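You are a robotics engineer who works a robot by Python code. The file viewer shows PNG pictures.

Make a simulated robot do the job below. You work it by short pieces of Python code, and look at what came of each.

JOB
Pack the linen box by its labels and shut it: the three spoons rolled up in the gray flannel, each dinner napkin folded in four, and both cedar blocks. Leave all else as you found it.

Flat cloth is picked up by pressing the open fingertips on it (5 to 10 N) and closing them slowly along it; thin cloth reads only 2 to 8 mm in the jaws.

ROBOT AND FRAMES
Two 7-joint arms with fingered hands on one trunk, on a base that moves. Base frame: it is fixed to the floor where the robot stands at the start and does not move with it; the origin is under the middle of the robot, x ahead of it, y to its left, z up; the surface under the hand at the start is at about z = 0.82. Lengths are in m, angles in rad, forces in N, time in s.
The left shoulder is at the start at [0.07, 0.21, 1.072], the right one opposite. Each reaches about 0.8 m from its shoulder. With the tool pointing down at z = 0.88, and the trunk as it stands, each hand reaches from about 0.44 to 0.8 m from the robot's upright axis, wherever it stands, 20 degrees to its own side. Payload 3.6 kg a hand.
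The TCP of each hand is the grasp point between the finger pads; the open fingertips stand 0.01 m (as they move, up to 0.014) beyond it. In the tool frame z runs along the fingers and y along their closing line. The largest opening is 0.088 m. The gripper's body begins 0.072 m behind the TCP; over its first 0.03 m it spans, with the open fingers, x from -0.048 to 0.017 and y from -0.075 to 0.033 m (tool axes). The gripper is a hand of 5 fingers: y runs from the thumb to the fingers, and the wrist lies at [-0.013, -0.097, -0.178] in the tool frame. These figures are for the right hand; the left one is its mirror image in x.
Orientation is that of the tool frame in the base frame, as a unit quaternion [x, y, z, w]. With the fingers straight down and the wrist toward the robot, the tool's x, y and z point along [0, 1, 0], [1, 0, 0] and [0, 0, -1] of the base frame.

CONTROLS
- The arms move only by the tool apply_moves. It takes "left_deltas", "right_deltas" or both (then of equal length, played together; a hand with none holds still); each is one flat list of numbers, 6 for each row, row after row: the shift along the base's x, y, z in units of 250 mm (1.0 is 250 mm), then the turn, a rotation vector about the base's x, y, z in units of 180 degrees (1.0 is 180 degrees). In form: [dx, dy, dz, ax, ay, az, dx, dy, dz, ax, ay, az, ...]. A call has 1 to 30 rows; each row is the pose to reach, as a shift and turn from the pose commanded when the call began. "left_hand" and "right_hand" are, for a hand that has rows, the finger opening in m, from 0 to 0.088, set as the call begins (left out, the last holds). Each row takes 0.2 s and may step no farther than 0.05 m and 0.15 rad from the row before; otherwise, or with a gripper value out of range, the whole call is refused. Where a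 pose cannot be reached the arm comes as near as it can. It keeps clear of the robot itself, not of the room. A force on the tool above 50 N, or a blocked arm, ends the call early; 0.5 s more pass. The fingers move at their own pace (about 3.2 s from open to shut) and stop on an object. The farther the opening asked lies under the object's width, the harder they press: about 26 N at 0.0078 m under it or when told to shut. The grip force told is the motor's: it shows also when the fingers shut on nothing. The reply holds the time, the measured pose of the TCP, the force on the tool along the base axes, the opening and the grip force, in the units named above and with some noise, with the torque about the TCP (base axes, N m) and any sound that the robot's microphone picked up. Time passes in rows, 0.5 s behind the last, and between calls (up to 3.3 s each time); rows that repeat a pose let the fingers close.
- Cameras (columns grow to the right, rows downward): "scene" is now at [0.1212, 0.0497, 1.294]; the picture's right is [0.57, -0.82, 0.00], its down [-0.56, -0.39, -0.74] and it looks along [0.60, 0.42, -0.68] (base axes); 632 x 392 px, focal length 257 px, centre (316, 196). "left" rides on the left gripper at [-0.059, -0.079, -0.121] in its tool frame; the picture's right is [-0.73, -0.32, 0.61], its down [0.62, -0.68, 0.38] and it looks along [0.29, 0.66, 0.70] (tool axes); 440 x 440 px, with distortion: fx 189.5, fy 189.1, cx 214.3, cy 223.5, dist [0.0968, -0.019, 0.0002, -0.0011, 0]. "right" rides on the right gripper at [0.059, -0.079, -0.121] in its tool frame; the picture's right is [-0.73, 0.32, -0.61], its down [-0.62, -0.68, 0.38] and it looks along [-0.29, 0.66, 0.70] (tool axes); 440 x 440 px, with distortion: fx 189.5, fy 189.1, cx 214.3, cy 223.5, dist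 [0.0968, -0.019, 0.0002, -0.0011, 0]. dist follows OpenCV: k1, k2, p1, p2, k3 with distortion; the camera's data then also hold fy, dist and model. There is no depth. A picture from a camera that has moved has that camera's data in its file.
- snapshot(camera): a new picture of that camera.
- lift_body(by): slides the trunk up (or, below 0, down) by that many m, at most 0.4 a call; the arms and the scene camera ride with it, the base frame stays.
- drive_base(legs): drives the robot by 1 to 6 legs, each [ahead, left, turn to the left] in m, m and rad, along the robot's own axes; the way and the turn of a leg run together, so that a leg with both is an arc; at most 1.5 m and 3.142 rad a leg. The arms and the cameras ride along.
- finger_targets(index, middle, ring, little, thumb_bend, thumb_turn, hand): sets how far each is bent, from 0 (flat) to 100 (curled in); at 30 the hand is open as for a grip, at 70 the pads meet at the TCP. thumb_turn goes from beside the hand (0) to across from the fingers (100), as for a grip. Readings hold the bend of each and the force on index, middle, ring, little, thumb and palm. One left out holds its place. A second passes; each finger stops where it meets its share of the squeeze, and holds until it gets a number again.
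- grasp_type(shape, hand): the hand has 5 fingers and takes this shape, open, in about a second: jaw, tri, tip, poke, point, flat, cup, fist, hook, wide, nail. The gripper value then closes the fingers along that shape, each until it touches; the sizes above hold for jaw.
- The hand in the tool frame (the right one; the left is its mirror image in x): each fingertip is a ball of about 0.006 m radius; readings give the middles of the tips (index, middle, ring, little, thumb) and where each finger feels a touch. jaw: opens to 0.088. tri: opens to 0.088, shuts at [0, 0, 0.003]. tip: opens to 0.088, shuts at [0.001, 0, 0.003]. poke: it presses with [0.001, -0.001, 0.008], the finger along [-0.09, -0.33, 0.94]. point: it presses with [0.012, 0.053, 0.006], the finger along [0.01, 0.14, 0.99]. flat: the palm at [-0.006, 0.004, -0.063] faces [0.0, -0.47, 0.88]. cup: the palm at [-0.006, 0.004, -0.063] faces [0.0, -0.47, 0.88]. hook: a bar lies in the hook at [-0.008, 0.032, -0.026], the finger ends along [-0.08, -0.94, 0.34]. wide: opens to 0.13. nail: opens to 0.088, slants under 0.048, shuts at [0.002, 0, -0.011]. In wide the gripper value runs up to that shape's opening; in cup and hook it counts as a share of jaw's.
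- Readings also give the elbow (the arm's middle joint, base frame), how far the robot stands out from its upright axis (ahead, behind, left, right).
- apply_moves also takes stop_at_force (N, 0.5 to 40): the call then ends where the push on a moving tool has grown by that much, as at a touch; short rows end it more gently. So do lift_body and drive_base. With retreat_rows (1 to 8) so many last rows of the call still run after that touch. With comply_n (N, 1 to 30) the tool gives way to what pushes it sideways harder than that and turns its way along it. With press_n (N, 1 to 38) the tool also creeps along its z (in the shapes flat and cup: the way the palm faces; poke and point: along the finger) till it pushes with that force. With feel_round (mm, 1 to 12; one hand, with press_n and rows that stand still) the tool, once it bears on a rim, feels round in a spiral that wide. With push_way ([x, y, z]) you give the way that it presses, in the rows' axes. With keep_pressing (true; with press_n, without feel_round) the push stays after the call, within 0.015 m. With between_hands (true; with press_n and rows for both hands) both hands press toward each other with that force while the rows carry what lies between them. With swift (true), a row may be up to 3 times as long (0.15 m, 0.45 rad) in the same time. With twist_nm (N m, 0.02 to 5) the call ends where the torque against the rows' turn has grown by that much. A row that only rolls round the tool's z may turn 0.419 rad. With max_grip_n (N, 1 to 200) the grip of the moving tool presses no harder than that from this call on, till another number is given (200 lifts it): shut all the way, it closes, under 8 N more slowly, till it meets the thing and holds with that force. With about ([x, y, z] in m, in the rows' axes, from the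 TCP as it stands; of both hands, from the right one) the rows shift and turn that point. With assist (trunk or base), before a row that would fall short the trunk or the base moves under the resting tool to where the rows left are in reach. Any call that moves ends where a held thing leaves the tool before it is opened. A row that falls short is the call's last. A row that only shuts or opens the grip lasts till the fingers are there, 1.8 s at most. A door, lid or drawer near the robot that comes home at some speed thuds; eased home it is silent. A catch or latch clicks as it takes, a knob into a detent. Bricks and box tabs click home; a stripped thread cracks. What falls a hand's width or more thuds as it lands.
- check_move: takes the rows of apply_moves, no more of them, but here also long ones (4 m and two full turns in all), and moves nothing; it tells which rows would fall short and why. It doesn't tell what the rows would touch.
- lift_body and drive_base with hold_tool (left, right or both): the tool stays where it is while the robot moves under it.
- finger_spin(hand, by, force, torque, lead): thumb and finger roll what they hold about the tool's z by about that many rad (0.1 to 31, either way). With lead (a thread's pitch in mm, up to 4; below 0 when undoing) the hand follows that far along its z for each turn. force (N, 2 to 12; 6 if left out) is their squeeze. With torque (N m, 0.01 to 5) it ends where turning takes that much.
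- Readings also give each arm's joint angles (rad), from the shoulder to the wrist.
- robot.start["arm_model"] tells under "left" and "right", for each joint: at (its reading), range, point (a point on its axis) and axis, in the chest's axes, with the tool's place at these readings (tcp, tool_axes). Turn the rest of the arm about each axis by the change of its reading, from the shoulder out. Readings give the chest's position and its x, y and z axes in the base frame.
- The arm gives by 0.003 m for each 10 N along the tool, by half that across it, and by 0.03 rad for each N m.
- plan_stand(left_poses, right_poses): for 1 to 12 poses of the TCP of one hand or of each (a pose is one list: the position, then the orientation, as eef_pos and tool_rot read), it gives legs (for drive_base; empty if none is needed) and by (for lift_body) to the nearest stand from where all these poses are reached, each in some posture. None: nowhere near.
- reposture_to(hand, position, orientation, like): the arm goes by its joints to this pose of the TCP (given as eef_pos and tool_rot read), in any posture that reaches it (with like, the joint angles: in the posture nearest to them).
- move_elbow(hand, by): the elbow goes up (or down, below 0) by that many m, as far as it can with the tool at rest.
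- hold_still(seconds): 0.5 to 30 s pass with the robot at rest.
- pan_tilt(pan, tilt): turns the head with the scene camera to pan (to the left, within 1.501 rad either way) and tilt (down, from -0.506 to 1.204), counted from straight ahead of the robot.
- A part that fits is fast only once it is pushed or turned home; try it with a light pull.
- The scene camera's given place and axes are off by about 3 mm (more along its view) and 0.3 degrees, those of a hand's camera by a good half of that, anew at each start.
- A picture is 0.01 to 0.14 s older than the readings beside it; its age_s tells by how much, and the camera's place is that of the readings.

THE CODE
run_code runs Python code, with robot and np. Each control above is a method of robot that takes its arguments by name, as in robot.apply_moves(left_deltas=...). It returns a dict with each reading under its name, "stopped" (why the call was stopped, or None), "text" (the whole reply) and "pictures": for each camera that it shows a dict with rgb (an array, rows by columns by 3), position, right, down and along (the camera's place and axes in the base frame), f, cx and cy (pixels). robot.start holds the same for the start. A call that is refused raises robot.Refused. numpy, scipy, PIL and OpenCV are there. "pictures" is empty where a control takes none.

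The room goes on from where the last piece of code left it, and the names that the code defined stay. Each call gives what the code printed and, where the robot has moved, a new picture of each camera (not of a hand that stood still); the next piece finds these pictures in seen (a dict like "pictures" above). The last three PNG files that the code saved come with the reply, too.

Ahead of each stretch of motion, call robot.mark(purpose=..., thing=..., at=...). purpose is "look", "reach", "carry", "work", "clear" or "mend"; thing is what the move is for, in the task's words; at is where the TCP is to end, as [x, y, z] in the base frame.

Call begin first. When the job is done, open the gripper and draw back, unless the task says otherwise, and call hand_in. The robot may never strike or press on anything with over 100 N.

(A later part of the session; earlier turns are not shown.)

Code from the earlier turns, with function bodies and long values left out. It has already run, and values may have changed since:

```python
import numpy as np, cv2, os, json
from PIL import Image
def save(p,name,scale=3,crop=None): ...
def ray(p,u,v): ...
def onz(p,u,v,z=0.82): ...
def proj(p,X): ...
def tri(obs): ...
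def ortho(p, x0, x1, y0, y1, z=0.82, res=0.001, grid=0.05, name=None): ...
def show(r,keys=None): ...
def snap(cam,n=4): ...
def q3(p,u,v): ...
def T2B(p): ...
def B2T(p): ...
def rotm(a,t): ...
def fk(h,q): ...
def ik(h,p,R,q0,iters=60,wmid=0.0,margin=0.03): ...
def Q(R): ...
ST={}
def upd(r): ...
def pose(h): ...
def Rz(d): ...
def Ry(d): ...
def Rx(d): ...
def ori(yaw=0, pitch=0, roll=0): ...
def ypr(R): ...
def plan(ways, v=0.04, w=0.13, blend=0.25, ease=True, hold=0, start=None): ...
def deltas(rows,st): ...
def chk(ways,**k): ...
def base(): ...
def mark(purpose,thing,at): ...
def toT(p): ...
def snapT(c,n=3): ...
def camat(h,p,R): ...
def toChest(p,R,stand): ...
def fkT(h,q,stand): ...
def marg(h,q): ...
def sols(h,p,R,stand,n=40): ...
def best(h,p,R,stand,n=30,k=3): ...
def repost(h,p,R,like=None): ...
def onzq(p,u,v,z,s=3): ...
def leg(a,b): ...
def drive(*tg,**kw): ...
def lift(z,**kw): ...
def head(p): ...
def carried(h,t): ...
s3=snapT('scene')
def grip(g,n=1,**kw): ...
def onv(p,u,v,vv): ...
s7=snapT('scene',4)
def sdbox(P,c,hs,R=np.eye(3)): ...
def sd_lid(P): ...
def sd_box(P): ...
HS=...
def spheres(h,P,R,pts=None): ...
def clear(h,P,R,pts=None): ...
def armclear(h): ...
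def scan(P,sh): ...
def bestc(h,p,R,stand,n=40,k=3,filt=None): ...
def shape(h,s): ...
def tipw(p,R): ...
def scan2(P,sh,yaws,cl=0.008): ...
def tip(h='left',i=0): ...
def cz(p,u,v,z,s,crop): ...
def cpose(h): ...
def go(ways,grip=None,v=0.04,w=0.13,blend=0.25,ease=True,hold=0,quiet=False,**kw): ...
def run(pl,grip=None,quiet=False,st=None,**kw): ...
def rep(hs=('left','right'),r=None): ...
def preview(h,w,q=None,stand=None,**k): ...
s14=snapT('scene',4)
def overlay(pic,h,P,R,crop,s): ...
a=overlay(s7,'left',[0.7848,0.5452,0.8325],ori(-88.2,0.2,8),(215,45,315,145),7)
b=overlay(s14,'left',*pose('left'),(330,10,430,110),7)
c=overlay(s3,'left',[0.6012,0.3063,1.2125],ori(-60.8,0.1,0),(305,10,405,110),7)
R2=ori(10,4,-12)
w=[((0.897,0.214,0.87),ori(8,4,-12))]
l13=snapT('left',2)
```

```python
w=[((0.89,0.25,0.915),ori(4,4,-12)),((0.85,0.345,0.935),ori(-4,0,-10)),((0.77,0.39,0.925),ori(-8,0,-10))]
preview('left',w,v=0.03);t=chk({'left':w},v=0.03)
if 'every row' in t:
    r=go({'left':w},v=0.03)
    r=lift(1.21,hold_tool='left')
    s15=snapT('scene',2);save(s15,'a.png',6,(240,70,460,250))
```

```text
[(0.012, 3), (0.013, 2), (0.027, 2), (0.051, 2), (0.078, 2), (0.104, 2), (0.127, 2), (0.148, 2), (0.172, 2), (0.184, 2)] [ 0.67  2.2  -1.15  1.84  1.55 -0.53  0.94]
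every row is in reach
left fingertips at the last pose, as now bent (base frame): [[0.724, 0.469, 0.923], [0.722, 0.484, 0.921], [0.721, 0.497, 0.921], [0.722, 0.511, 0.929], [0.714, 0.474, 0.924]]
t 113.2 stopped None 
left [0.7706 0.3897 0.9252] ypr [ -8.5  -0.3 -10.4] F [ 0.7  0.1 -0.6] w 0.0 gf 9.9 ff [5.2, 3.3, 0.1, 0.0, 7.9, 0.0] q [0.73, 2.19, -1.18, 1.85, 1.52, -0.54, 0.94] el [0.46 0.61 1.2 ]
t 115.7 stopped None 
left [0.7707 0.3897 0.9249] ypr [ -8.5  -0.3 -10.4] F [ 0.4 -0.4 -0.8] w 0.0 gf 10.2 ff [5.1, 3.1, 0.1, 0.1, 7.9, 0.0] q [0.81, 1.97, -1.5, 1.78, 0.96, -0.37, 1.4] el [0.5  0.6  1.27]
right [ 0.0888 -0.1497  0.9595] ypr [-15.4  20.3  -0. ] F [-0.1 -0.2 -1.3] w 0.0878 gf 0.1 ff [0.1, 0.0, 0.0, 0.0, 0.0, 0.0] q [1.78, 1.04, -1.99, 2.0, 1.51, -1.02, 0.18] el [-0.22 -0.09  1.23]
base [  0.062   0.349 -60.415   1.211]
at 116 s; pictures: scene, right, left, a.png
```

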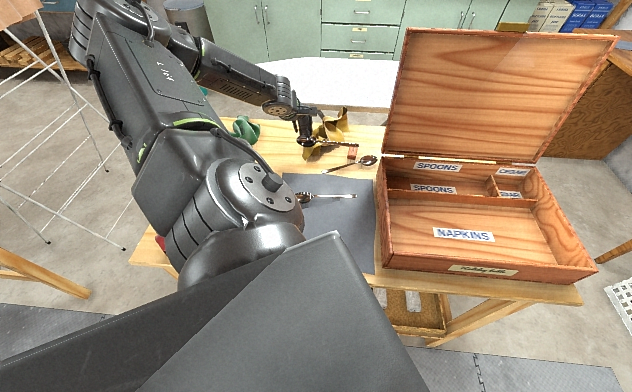

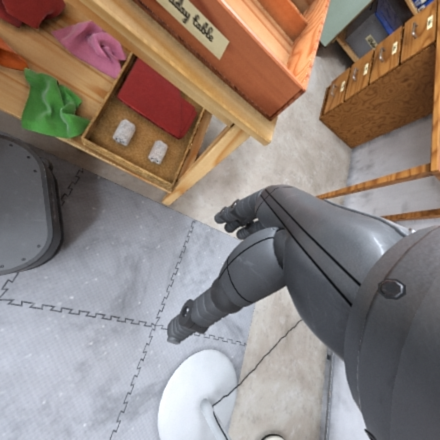

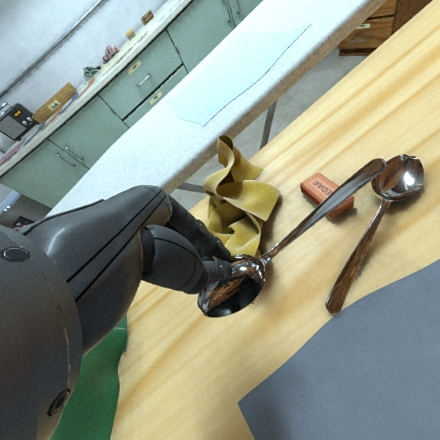

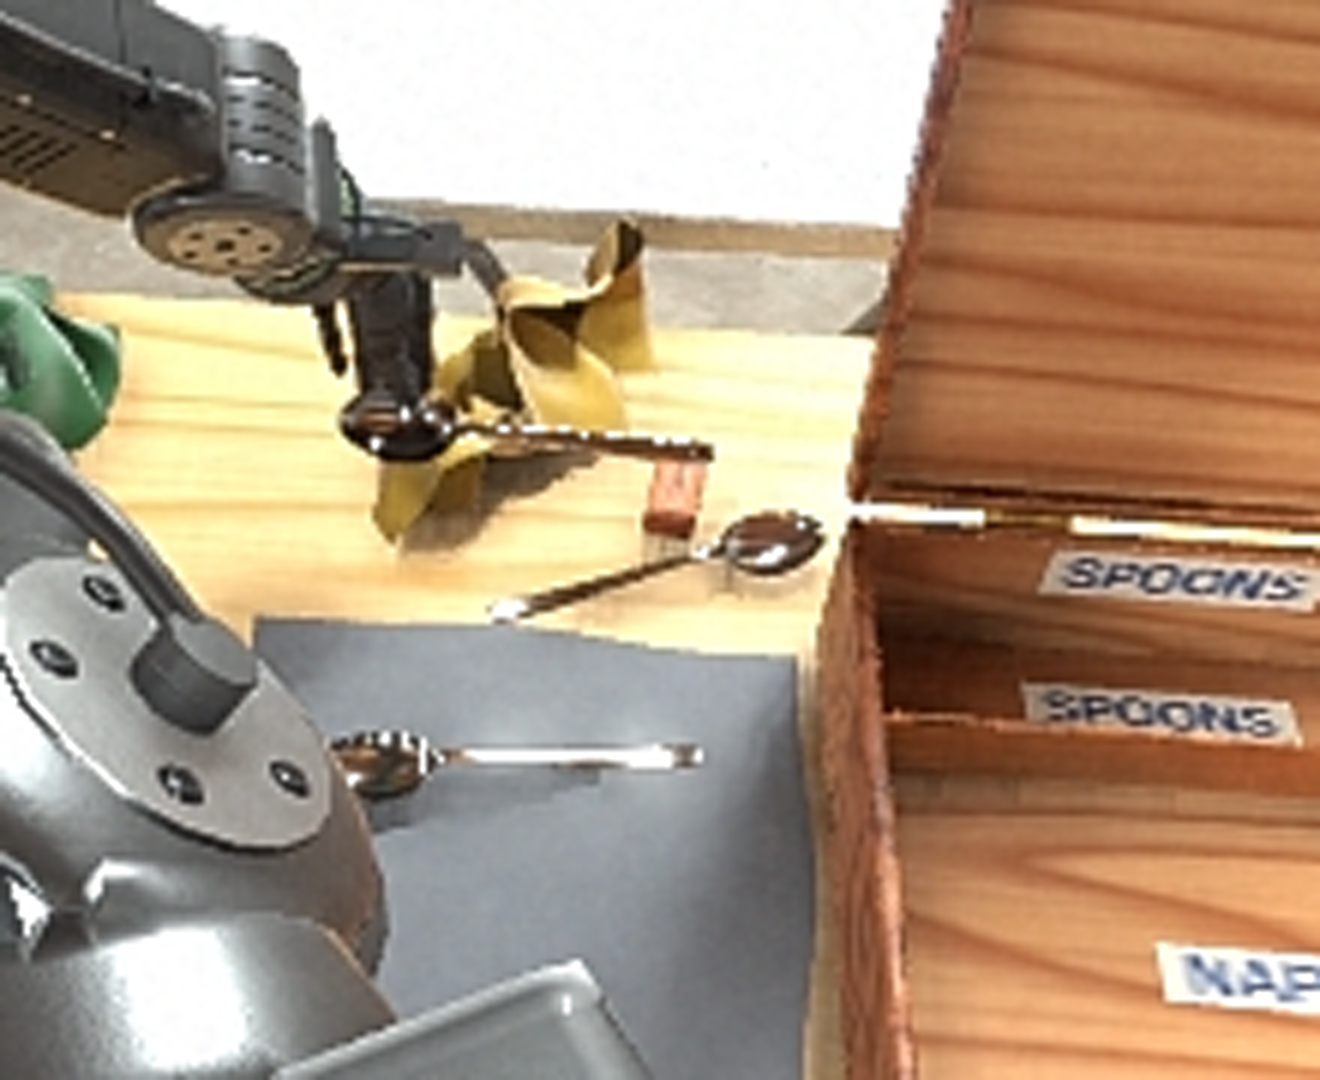

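```python
r=drive((0.06,0.34,-22),(0.088,0.33,0),hold_tool='left')
r=head((0.60,0.36,0.82))
s15=snapT('scene',3);l15=snapT('left',3);save(s15,'a.png',5,(180,90,480,290))
```

```text
t 124.9 stopped None 
left [0.7705 0.3879 0.9262] ypr [ -8.5  -0.3 -10.3] F [ 0.1  0.1 -0.9] w 0.0 gf 9.9 ff [4.6, 3.8, 0.1, 0.0, 8.2, 0.0] q [1.2, 0.34, -1.25, 1.09, 0.92, -0.94, 0.7] el [0.44 0.62 1.1 ]
right [0.5336 0.1077 0.9602] ypr [44.9 20.3  0.1] F [-0.3 -0.4 -0.6] w 0.0878 gf 0.1 ff [0.0, 0.0, 0.0, 0.0, 0.0, 0.0] q [1.78, 1.04, -1.99, 2.01, 1.52, -1.02, 0.18] el [ 0.33 -0.13  1.23]
base [ 0.086  0.333 -0.312  1.21 ]
at 127 s; pictures: scene, right, a.png
```

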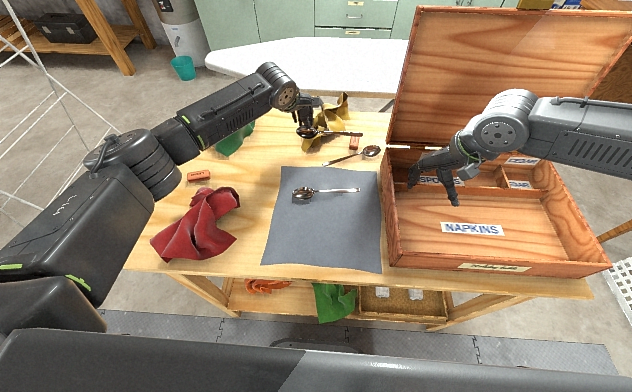

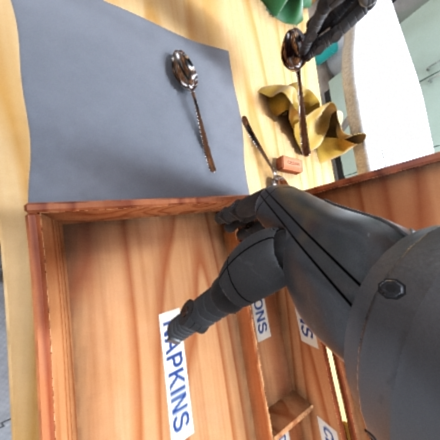

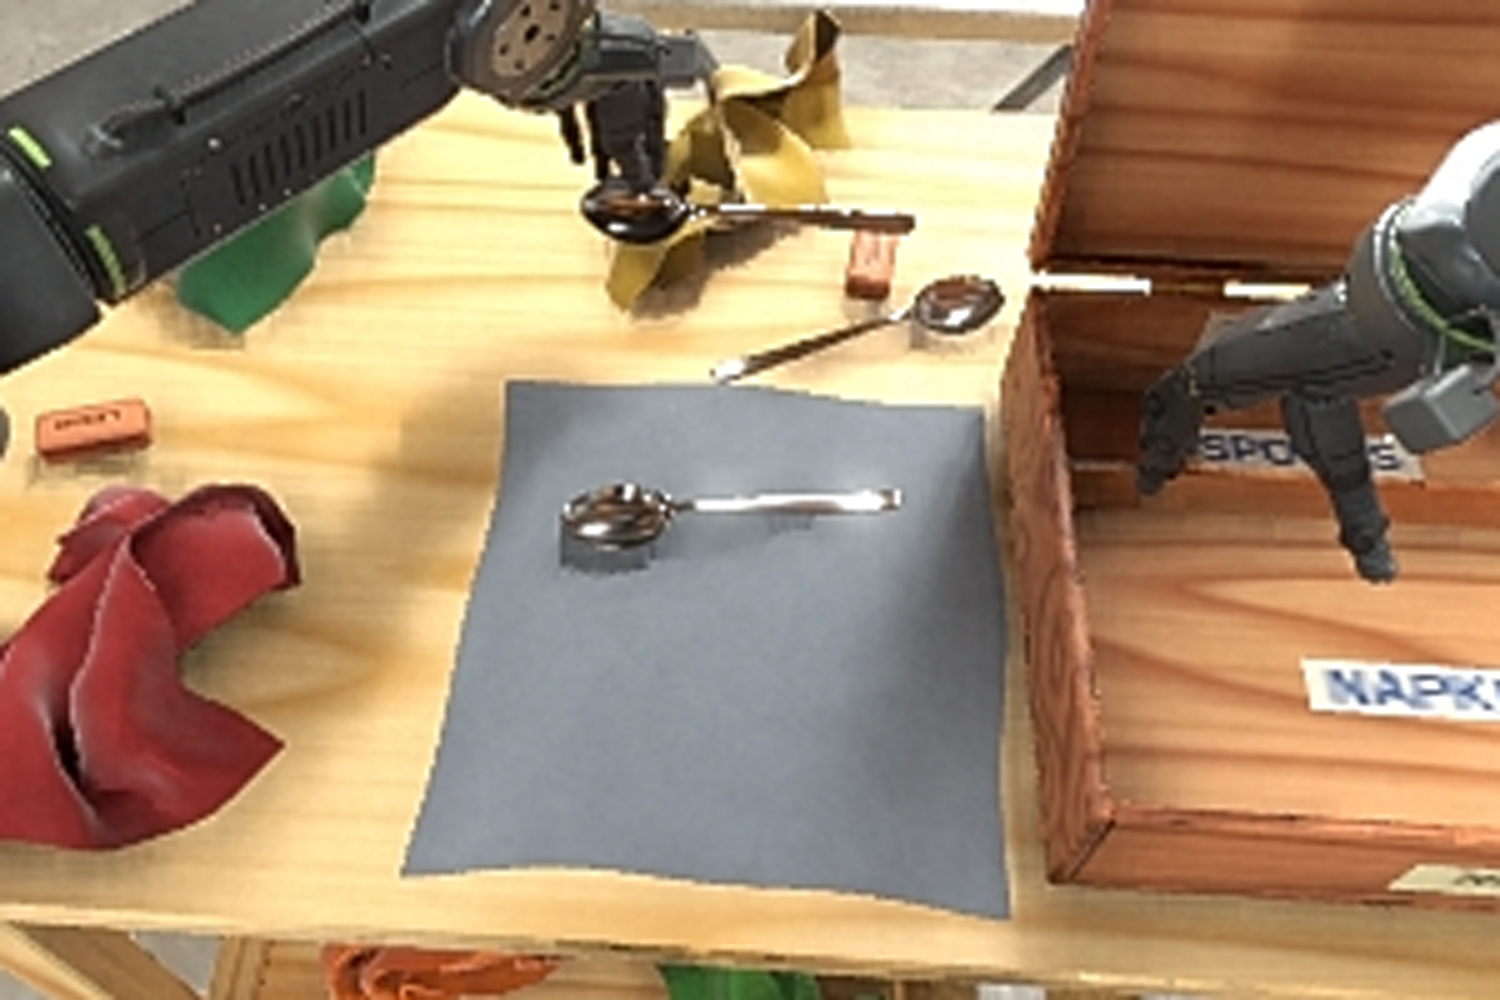

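```python
r15=snapT('right',3)
def zp(p,u,v,s,crop): return (p,crop[0]+(u+.5)/s-.5,crop[1]+(v+.5)/s-.5)
def multi(items,name='a.png',H=900):
    ims=[]
    for p,crop,s in items:
        im=cv2.resize(np.ascontiguousarray(p['rgb'][crop[1]:crop[3],crop[0]:crop[2]]),None,fx=s,fy=s,interpolation=cv2.INTER_CUBIC)
        for x in range((crop[0]+19)//20*20,crop[2],20):
            X=int((x-crop[0]+.5)*s);cv2.line(im,(X,0),(X,10),(255,0,0),1);cv2.putText(im,str(x),(X-12,24),0,0.42,(255,0,0),1,cv2.LINE_AA)
            for y in range((crop[1]+19)//20*20,crop[3],20): cv2.circle(im,(X,int((y-crop[1]+.5)*s)),1,(255,0,0),-1)
        for y in range((crop[1]+19)//20*20,crop[3],20):
            Y=int((y-crop[1]+.5)*s);cv2.line(im,(0,Y),(10,Y),(255,0,0),1);cv2.putText(im,str(y),(12,Y+4),0,0.42,(255,0,0),1,cv2.LINE_AA)
        ims.append(im)
    h=max(i.shape[0] for i in ims)
    Image.fromarray(np.hstack([np.pad(i,((0,h-i.shape[0]),(0,6),(0,0))) for i in ims])).save(name)
multi([(r15,(150,15,330,195),5),(l15,(185,140,420,330),4)],'b.png')
```

```text
at 127 s; pictures: b.png
```

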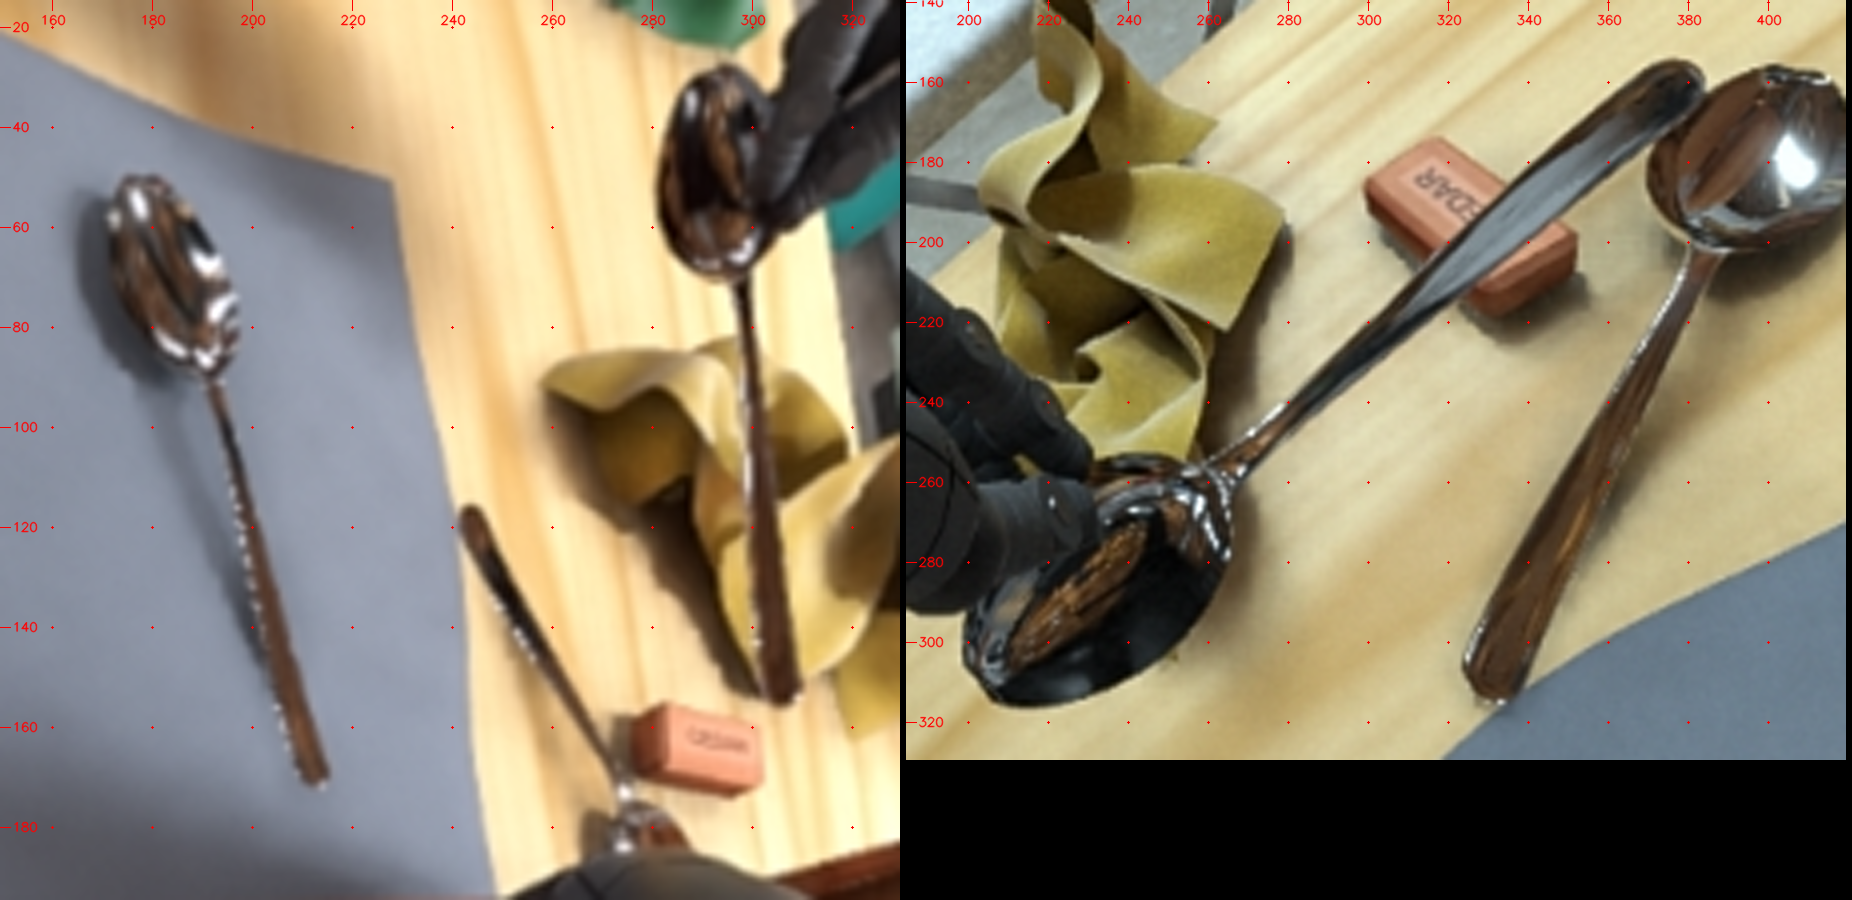

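```python
cs=(180,90)
A_tip,e1=tri([zp(s15,583,208,5,cs),(r15,293.5,27.5),(l15,202,309)])
A_neck,e2=tri([zp(s15,690,210,5,cs),(r15,297.5,70),(l15,263,259)])
A_tail,e3=tri([zp(s15,914,222,5,cs),(r15,305.5,155.5),(l15,382,156)])
print(A_tip,A_neck,A_tail,e1,e2,e3,np.linalg.norm(A_tip-A_tail))
B_tip,e1=tri([zp(s15,562,520,5,cs),(r15,176,50)])
B_neck,e2=tri([zp(s15,675,507,5,cs),(r15,191.5,89)])
B_tail,e3=tri([zp(s15,901,497,5,cs),(r15,213,171.5)])
print(B_tip,B_neck,B_tail,e1,e2,e3)
# held bowl's side rims
print('near rim',tri([zp(s15,635,243,5,cs),(r15,281.5,49),(l15,251,303)]))
print('sp3 tail',tri([(r15,243,116),(l15,331,315),zp(s15,712,377,5,cs)]),'neck',tri([(r15,274.5,174),(l15,384.5,202),zp(s15,912,313,5,cs)]))
p,R=pose('left');print(p,[R.T@(x-p) for x in (A_tip,A_neck,A_tail)])
```

```text
[0.7524 0.4219 0.9191] [0.755  0.3622 0.9158] [0.7699 0.236  0.8995] [0.002529512977917313, 0.0028809524520555163, 0.0003875423948691007] [0.001606230940037485, 0.0016952963571101934, 0.0011646772718168317] [0.0011201390384866863, 0.0007033914632293962, 0.0006247785295764528] 0.1877416121640216
[0.5974 0.4235 0.8323] [0.6099 0.3632 0.8354] [0.6358 0.2376 0.8183] [0.00180790534966403, 0.001807905349664334] [0.00014338660681779917, 0.00014338660681778245] [0.0002530600636579872, 0.0002530600636579924]
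near rim (array([0.7347, 0.3914, 0.9101]), [0.0018983440690565744, 0.0014048727579303185, 0.002794560072637252])
sp3 tail (array([0.7155, 0.3463, 0.8228]), [0.0024352644418617377, 0.001206033084452445, 0.0018688049971588333]) neck (array([0.7631, 0.2286, 0.834 ]), [0.0010241199026485037, 0.0005502939186781356, 0.0004916121864019066])
[0.7709 0.388  0.9261] [array([ 0.0316, -0.0233,  0.0013]), array([-0.0256, -0.0119,  0.0151]), array([-0.1433,  0.0212,  0.0532])]
at 127 s; pictures: none, as the robot has not moved
```

```python
p,R=pose('left');cen=(A_tip+A_neck)/2
D=Rz(1.5)@Rx(-3)@Ry(14);tc=np.array([0.604,0.393,0.8425])
pt=tc+D@(p-cen);Rt=D@R;print(pt,ypr(Rt),tc+D@(A_tail-cen))
w=[(pt+[0.012,0,0.035],Rt),(pt,Rt)]
t=chk({'left':w})
if 'every row' in t:
    mark('carry','second spoon',pt)
    r=go({'left':w},v=[0.03,0.008])
    r16=snapT('right',2);l16=snapT('left',2);multi([(r16,(140,15,260,195),5),(l16,(185,140,420,330),4)],'b.png')
```

```text
[0.6228 0.3897 0.8469] [ -4.3  13.6 -15. ] [0.6194 0.2364 0.8293]
every row is in reach
left fingertips at the last pose, as now bent (base frame): [[0.576, 0.452, 0.844], [0.574, 0.467, 0.841], [0.572, 0.481, 0.841], [0.575, 0.495, 0.847], [0.567, 0.458, 0.847]]
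t 129.9 stopped None 
left [0.6223 0.391  0.8467] ypr [ -4.5  13.4 -14.9] F [-0.5 -0.7  1.1] w 0.0 gf 10.2 ff [5.6, 3.1, 0.1, 0.0, 8.6, 0.0] q [0.97, 0.57, -1.29, 1.6, 0.88, -1.07, 1.0] el [0.39 0.68 1.06]
at 130 s; pictures: scene, left, b.png
```

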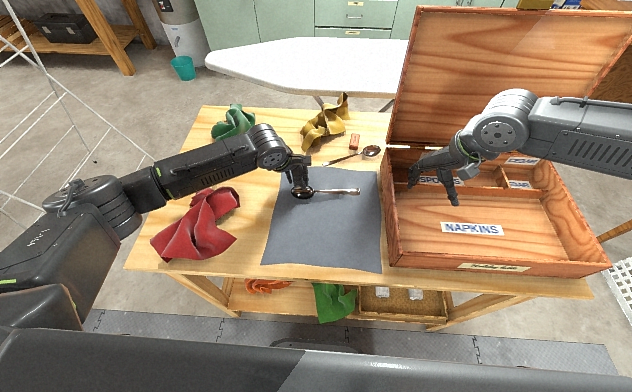

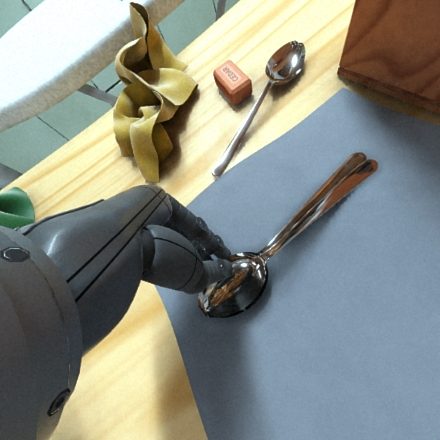

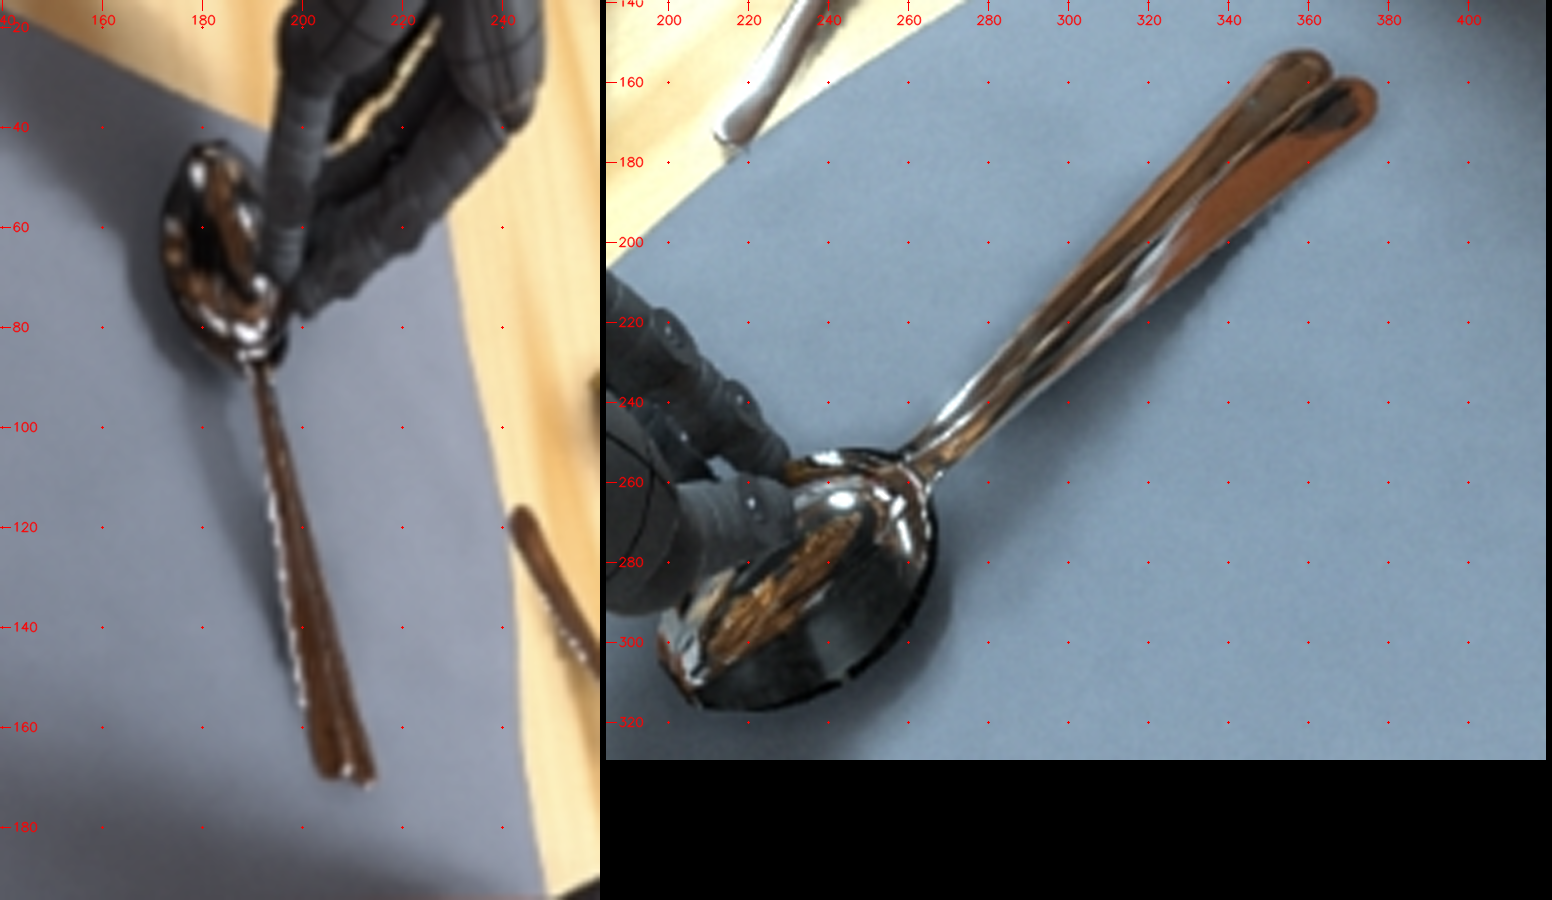

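```python
mark('clear','second spoon',[0.60,0.47,0.93])
r=grip({'left':0.016},n=2)
p,R=pose('left')
r=go({'left':[(p+[0,0.003,0.03],R),((0.62,0.47,0.93),ori(-15,5,-8))]},v=[0.015,0.035])
r16=snapT('right',2);l16=snapT('left',2);ortho(l16,0.55,0.87,0.12,0.48,z=0.834,res=0.0004,grid=0.02,name='a.png')
q0=np.array(ST['right_joint angles'])
for yw,pt,ro in [(22,0,-12),(22,0,-20),(10,0,-12),(10,0,-18),(0,0,-12),(0,0,-8),(-10,0,-10),(10,-10,-15)]:
    P=np.array([0.789,0.208,0.836]);R=ori(yw,pt,ro);q,e,a=ik('right',*toChest(P,R,base()),q0);P_,R_,pts=fkT('right',q,base());print(yw,pt,ro,round(e,4),clear('right',P_,R_,pts),q.round(2))
```

```text
t 131.3 stopped None 
left [0.6222 0.3912 0.8468] ypr [ -4.5  13.4 -14.9] F [-0.3 -0.4  1.1] w 0.0139 gf 0.1 ff [0.0, 0.0, 0.0, 0.1, 0.0, 0.0] q [0.97, 0.57, -1.29, 1.6, 0.88, -1.07, 1.0] el [0.39 0.68 1.06]
t 133.0 stopped None 
left [0.6198 0.4703 0.9301] ypr [-14.7   4.9  -8.3] F [ 0.  -0.6  0. ] w 0.0141 gf 0.0 ff [0.0, 0.1, 0.1, 0.0, 0.0, 0.0] q [1.07, 0.84, -1.24, 1.86, 0.96, -1.1, 0.8] el [0.36 0.75 1.11]
22 0 -12 0.0001 (np.float64(-0.010561483386173721), 6) [ 1.36  0.22 -1.94  0.79  1.2  -0.57  0.47]
22 0 -20 0.0 (np.float64(0.0022440744472465787), 6) [ 1.37  0.19 -1.98  0.82  0.99 -0.65  0.63]
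10 0 -12 0.0001 (np.float64(-0.0029733186466479114), 6) [ 1.36  0.17 -1.95  0.76  1.08 -0.69  0.76]
10 0 -18 0.0001 (np.float64(0.007210490889366032), 6) [ 1.36  0.13 -1.98  0.74  0.99 -0.76  0.8 ]
0 0 -12 0.0 (np.float64(0.003854476886431056), 6) [ 1.35  0.11 -1.95  0.68  1.04 -0.8   0.92]
0 0 -8 0.0 (np.float64(-0.0030092960143158), 6) [ 1.35  0.15 -1.94  0.72  1.07 -0.75  0.92]
-10 0 -10 0.0 (np.float64(0.007526619670560113), 6) [ 1.34  0.05 -1.94  0.59  1.05 -0.87  1.04]
10 -10 -15 0.0 (np.float64(-0.0027657558648770467), 6) [ 1.33  0.27 -1.91  0.96  0.61 -0.69  1.09]
at 133 s; pictures: scene, left, a.png
```

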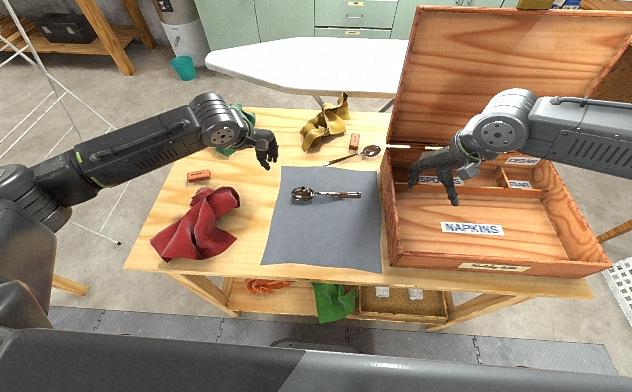

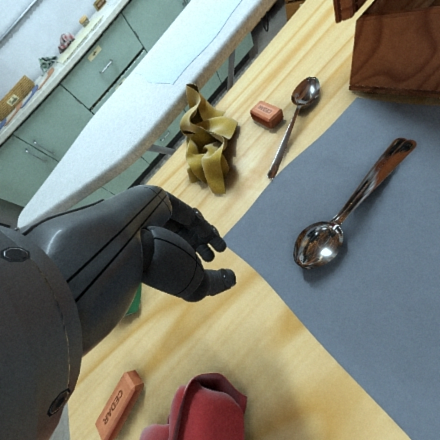

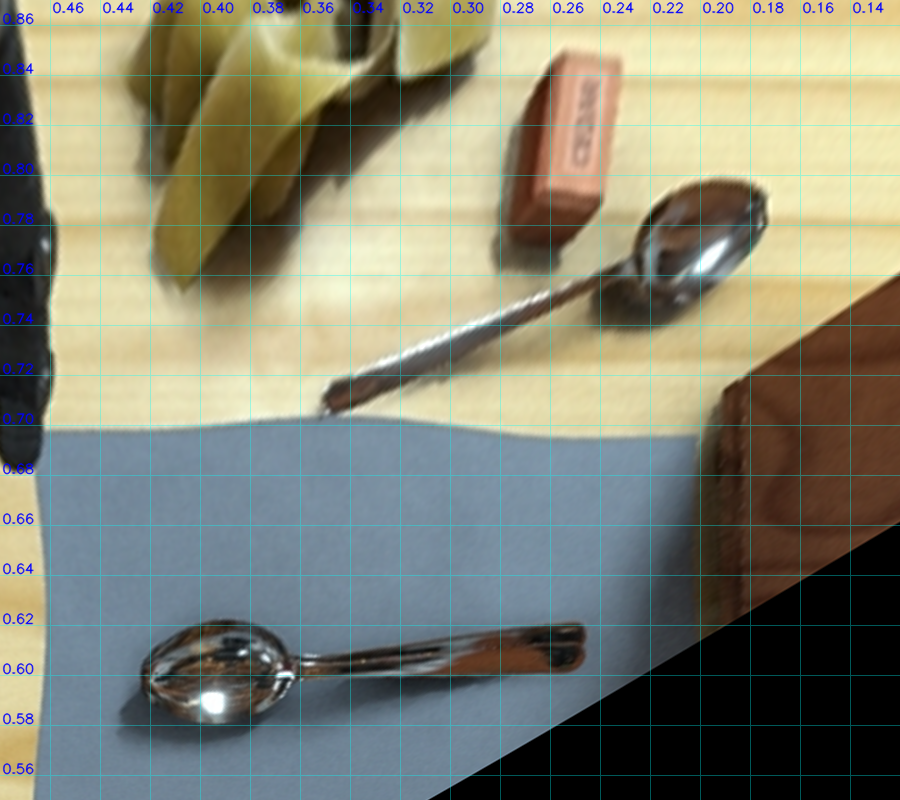

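```python
R3=ori(12,2,-18)
w=[((0.64,0.24,0.955),ori(25,10,-8)),((0.765,0.255,0.915),ori(14,2,-18)),((0.788,0.218,0.865),R3)]
preview('right',w+[((0.788,0.212,0.836),R3)]);t=chk({'right':w+[((0.788,0.212,0.836),R3)]})
if 'every row' in t:
    mark('reach','third spoon',[0.788,0.212,0.836])
    r=go({'right':w},grip={'right':0.024},v=[0.035,0.03,0.018])
    r17=snapT('right',3);ortho(r17,0.70,0.87,0.12,0.36,z=0.834,res=0.00025,grid=0.01,name='a.png');print(ST['right_fingertips'],armclear('right'))
```

```text
[(0.044, 13), (0.043, 13), (0.048, 13), (0.06, 12), (0.059, 11), (0.048, 11), (0.05, 11), (0.053, 8), (0.034, 6), (0.016, 6), (0.011, 6)] [ 1.37  0.1  -2.    0.7   1.08 -0.75  0.71]
every row is in reach
right fingertips at the last pose, as now bent (base frame): [[0.804, 0.32, 0.831], [0.809, 0.307, 0.834], [0.813, 0.295, 0.842], [0.814, 0.288, 0.861], [0.711, 0.285, 0.837]]
t 136.3 stopped None 
right [0.7884 0.2186 0.8651] ypr [ 12.4   2.1 -18. ] F [ 0.2 -0.3 -0.8] w 0.023 gf 0.0 ff [0.0, 0.0, 0.1, 0.1, 0.0, 0.0] q [1.42, 0.15, -1.97, 0.82, 1.04, -0.82, 0.75] el [0.46 0.1  1.15]
[[0.0051, 0.0177, 0.004], [-0.0088, 0.0182, 0.0032], [-0.0229, 0.0181, 0.0007], [-0.0368, 0.0209, -0.0099], [-0.0001, -0.0196, 0.0032]] (np.float64(0.015328873750425291), 6)
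at 136 s; pictures: scene, right, a.png
```

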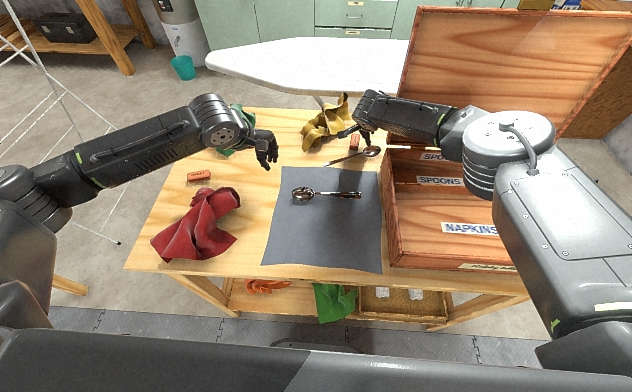

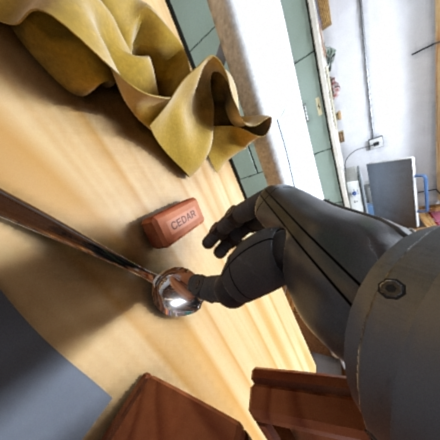

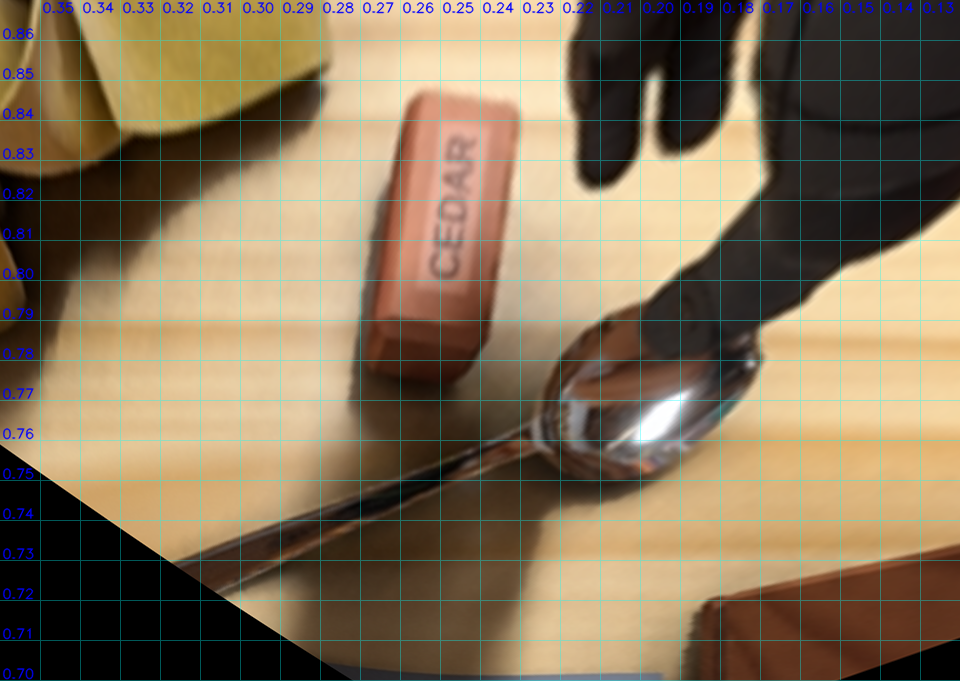

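```python
r=go({'right':[((0.7875,0.209,0.85),R3),((0.7875,0.209,0.8358),R3)]},v=0.008)
r=grip({'right':0.0},n=3,max_grip_n=14);print(ST['right_fingertips'],armclear('right'))
r17=snapT('right',2);save(r17,'a.png',4,(0,150,300,400))
```

```text
t 137.8 stopped None 
right [0.7878 0.2096 0.8356] ypr [ 11.9   2.1 -18. ] F [ 0.3 -0.1 -0.6] w 0.023 gf 0.1 ff [0.0, 0.0, 0.0, 0.0, 0.0, 0.0] q [1.35, 0.13, -1.96, 0.74, 1.02, -0.76, 0.74] el [0.45 0.11 1.13]
t 139.6 stopped None 
right [0.7875 0.2094 0.8359] ypr [ 11.9   2.2 -18. ] F [ 0.3 -0.6  0.9] w 0.0 gf 14.4 ff [7.6, 4.2, 1.1, 0.0, 12.2, 0.0] q [1.35, 0.13, -1.96, 0.74, 1.02, -0.77, 0.74] el [0.45 0.11 1.13]
[[0.0035, 0.004, 0.0027], [-0.0089, 0.0071, 0.0032], [-0.0235, -0.0002, 0.0001], [-0.0366, 0.0007, -0.0097], [-0.0026, -0.0038, 0.0017]] (np.float64(0.007716858585064955), 6)
at 140 s; pictures: scene, right, a.png
```

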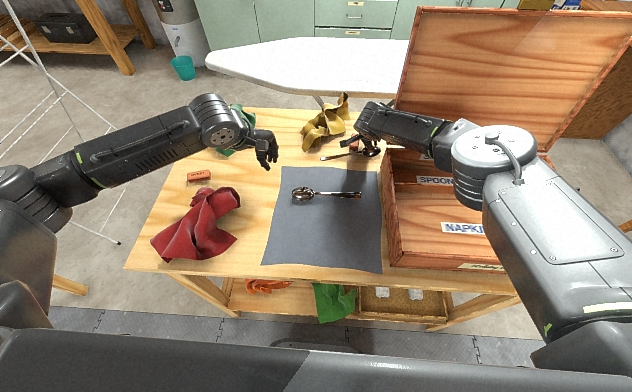

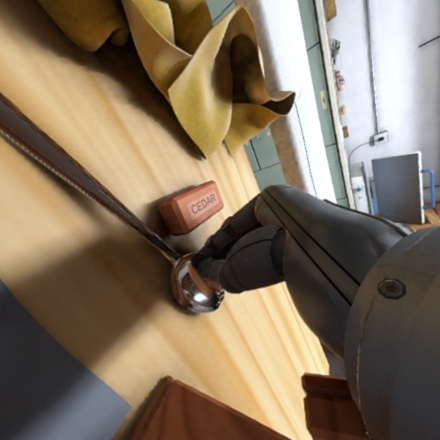

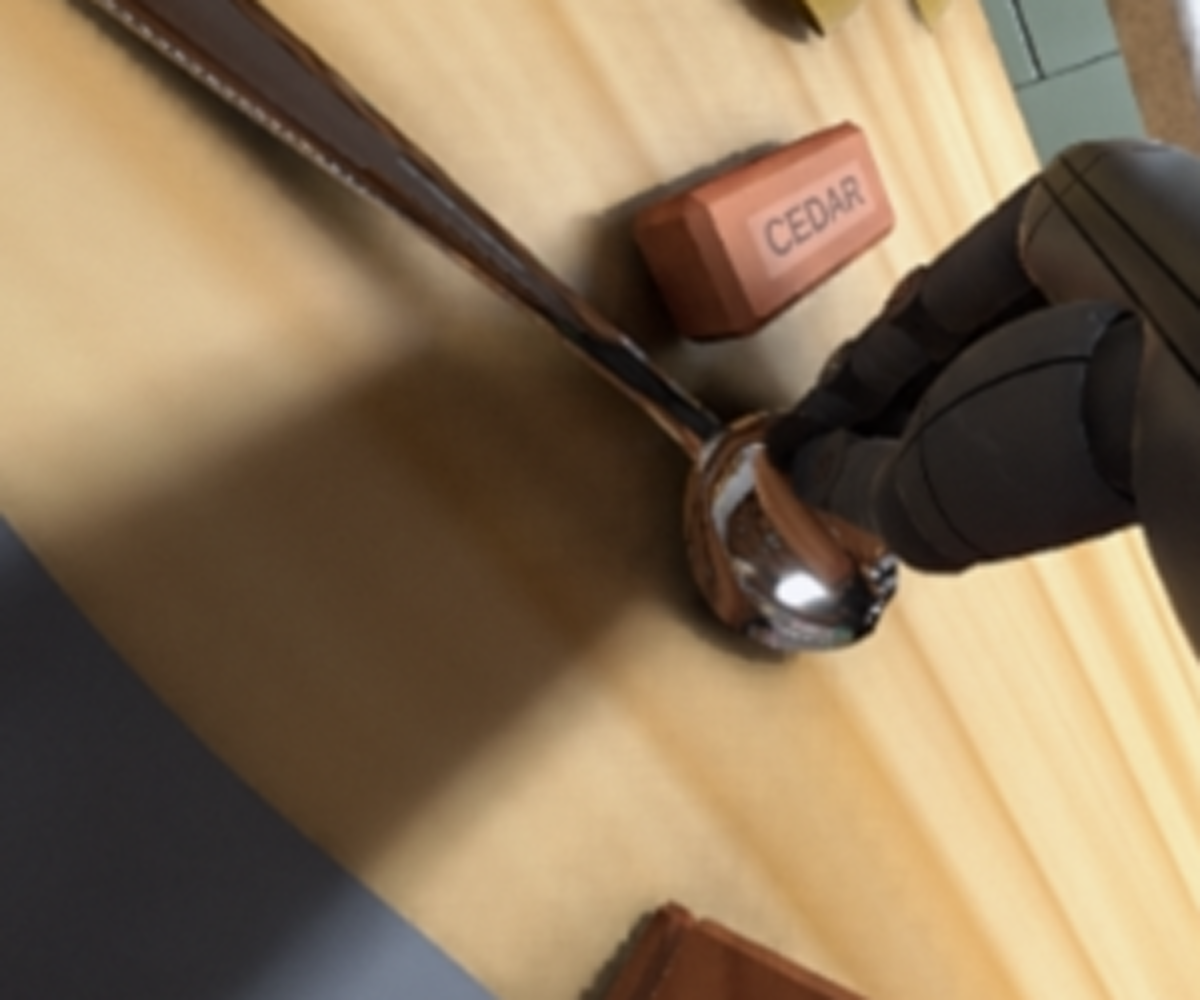

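```python
w=[((0.787,0.218,0.868),R3),((0.735,0.262,0.88),ori(8,4,-17)),((0.64,0.272,0.875),ori(2,8,-16))]
preview('right',w,v=0.025);t=chk({'right':w})
if 'every row' in t:
    mark('carry','third spoon',[0.634,0.27,0.845])
    r=go({'right':w},v=[0.012,0.025,0.025])
    r17=snapT('right',2);l17=snapT('left',2);s17=snapT('scene',2)
    multi([(l17,(280,110,440,300),5),(s17,(280,150,400,215),8)],'a.png');save(r17,'b.png',3)
```

```text
[(0.012, 6), (0.021, 6), (0.038, 6), (0.053, 11), (0.056, 11), (0.059, 11), (0.062, 11), (0.064, 11), (0.064, 11)] [ 1.52  0.26 -1.98  1.5   0.95 -1.28  1.35]
every row is in reach
right fingertips at the last pose, as now bent (base frame): [[0.608, 0.346, 0.87], [0.612, 0.334, 0.874], [0.608, 0.321, 0.881], [0.611, 0.311, 0.894], [0.601, 0.34, 0.874]]
t 142.4 stopped None 
right [0.6395 0.2721 0.8749] ypr [  1.7   7.6 -16.3] F [ 0.3 -0.6 -1.4] w 0.0 gf 9.7 ff [6.0, 1.7, 0.7, 0.0, 8.5, 0.0] q [1.56, 0.24, -2.05, 1.52, 0.98, -1.24, 1.41] el [0.46 0.07 1.19]
at 142 s; pictures: scene, right, a.png, b.png
```

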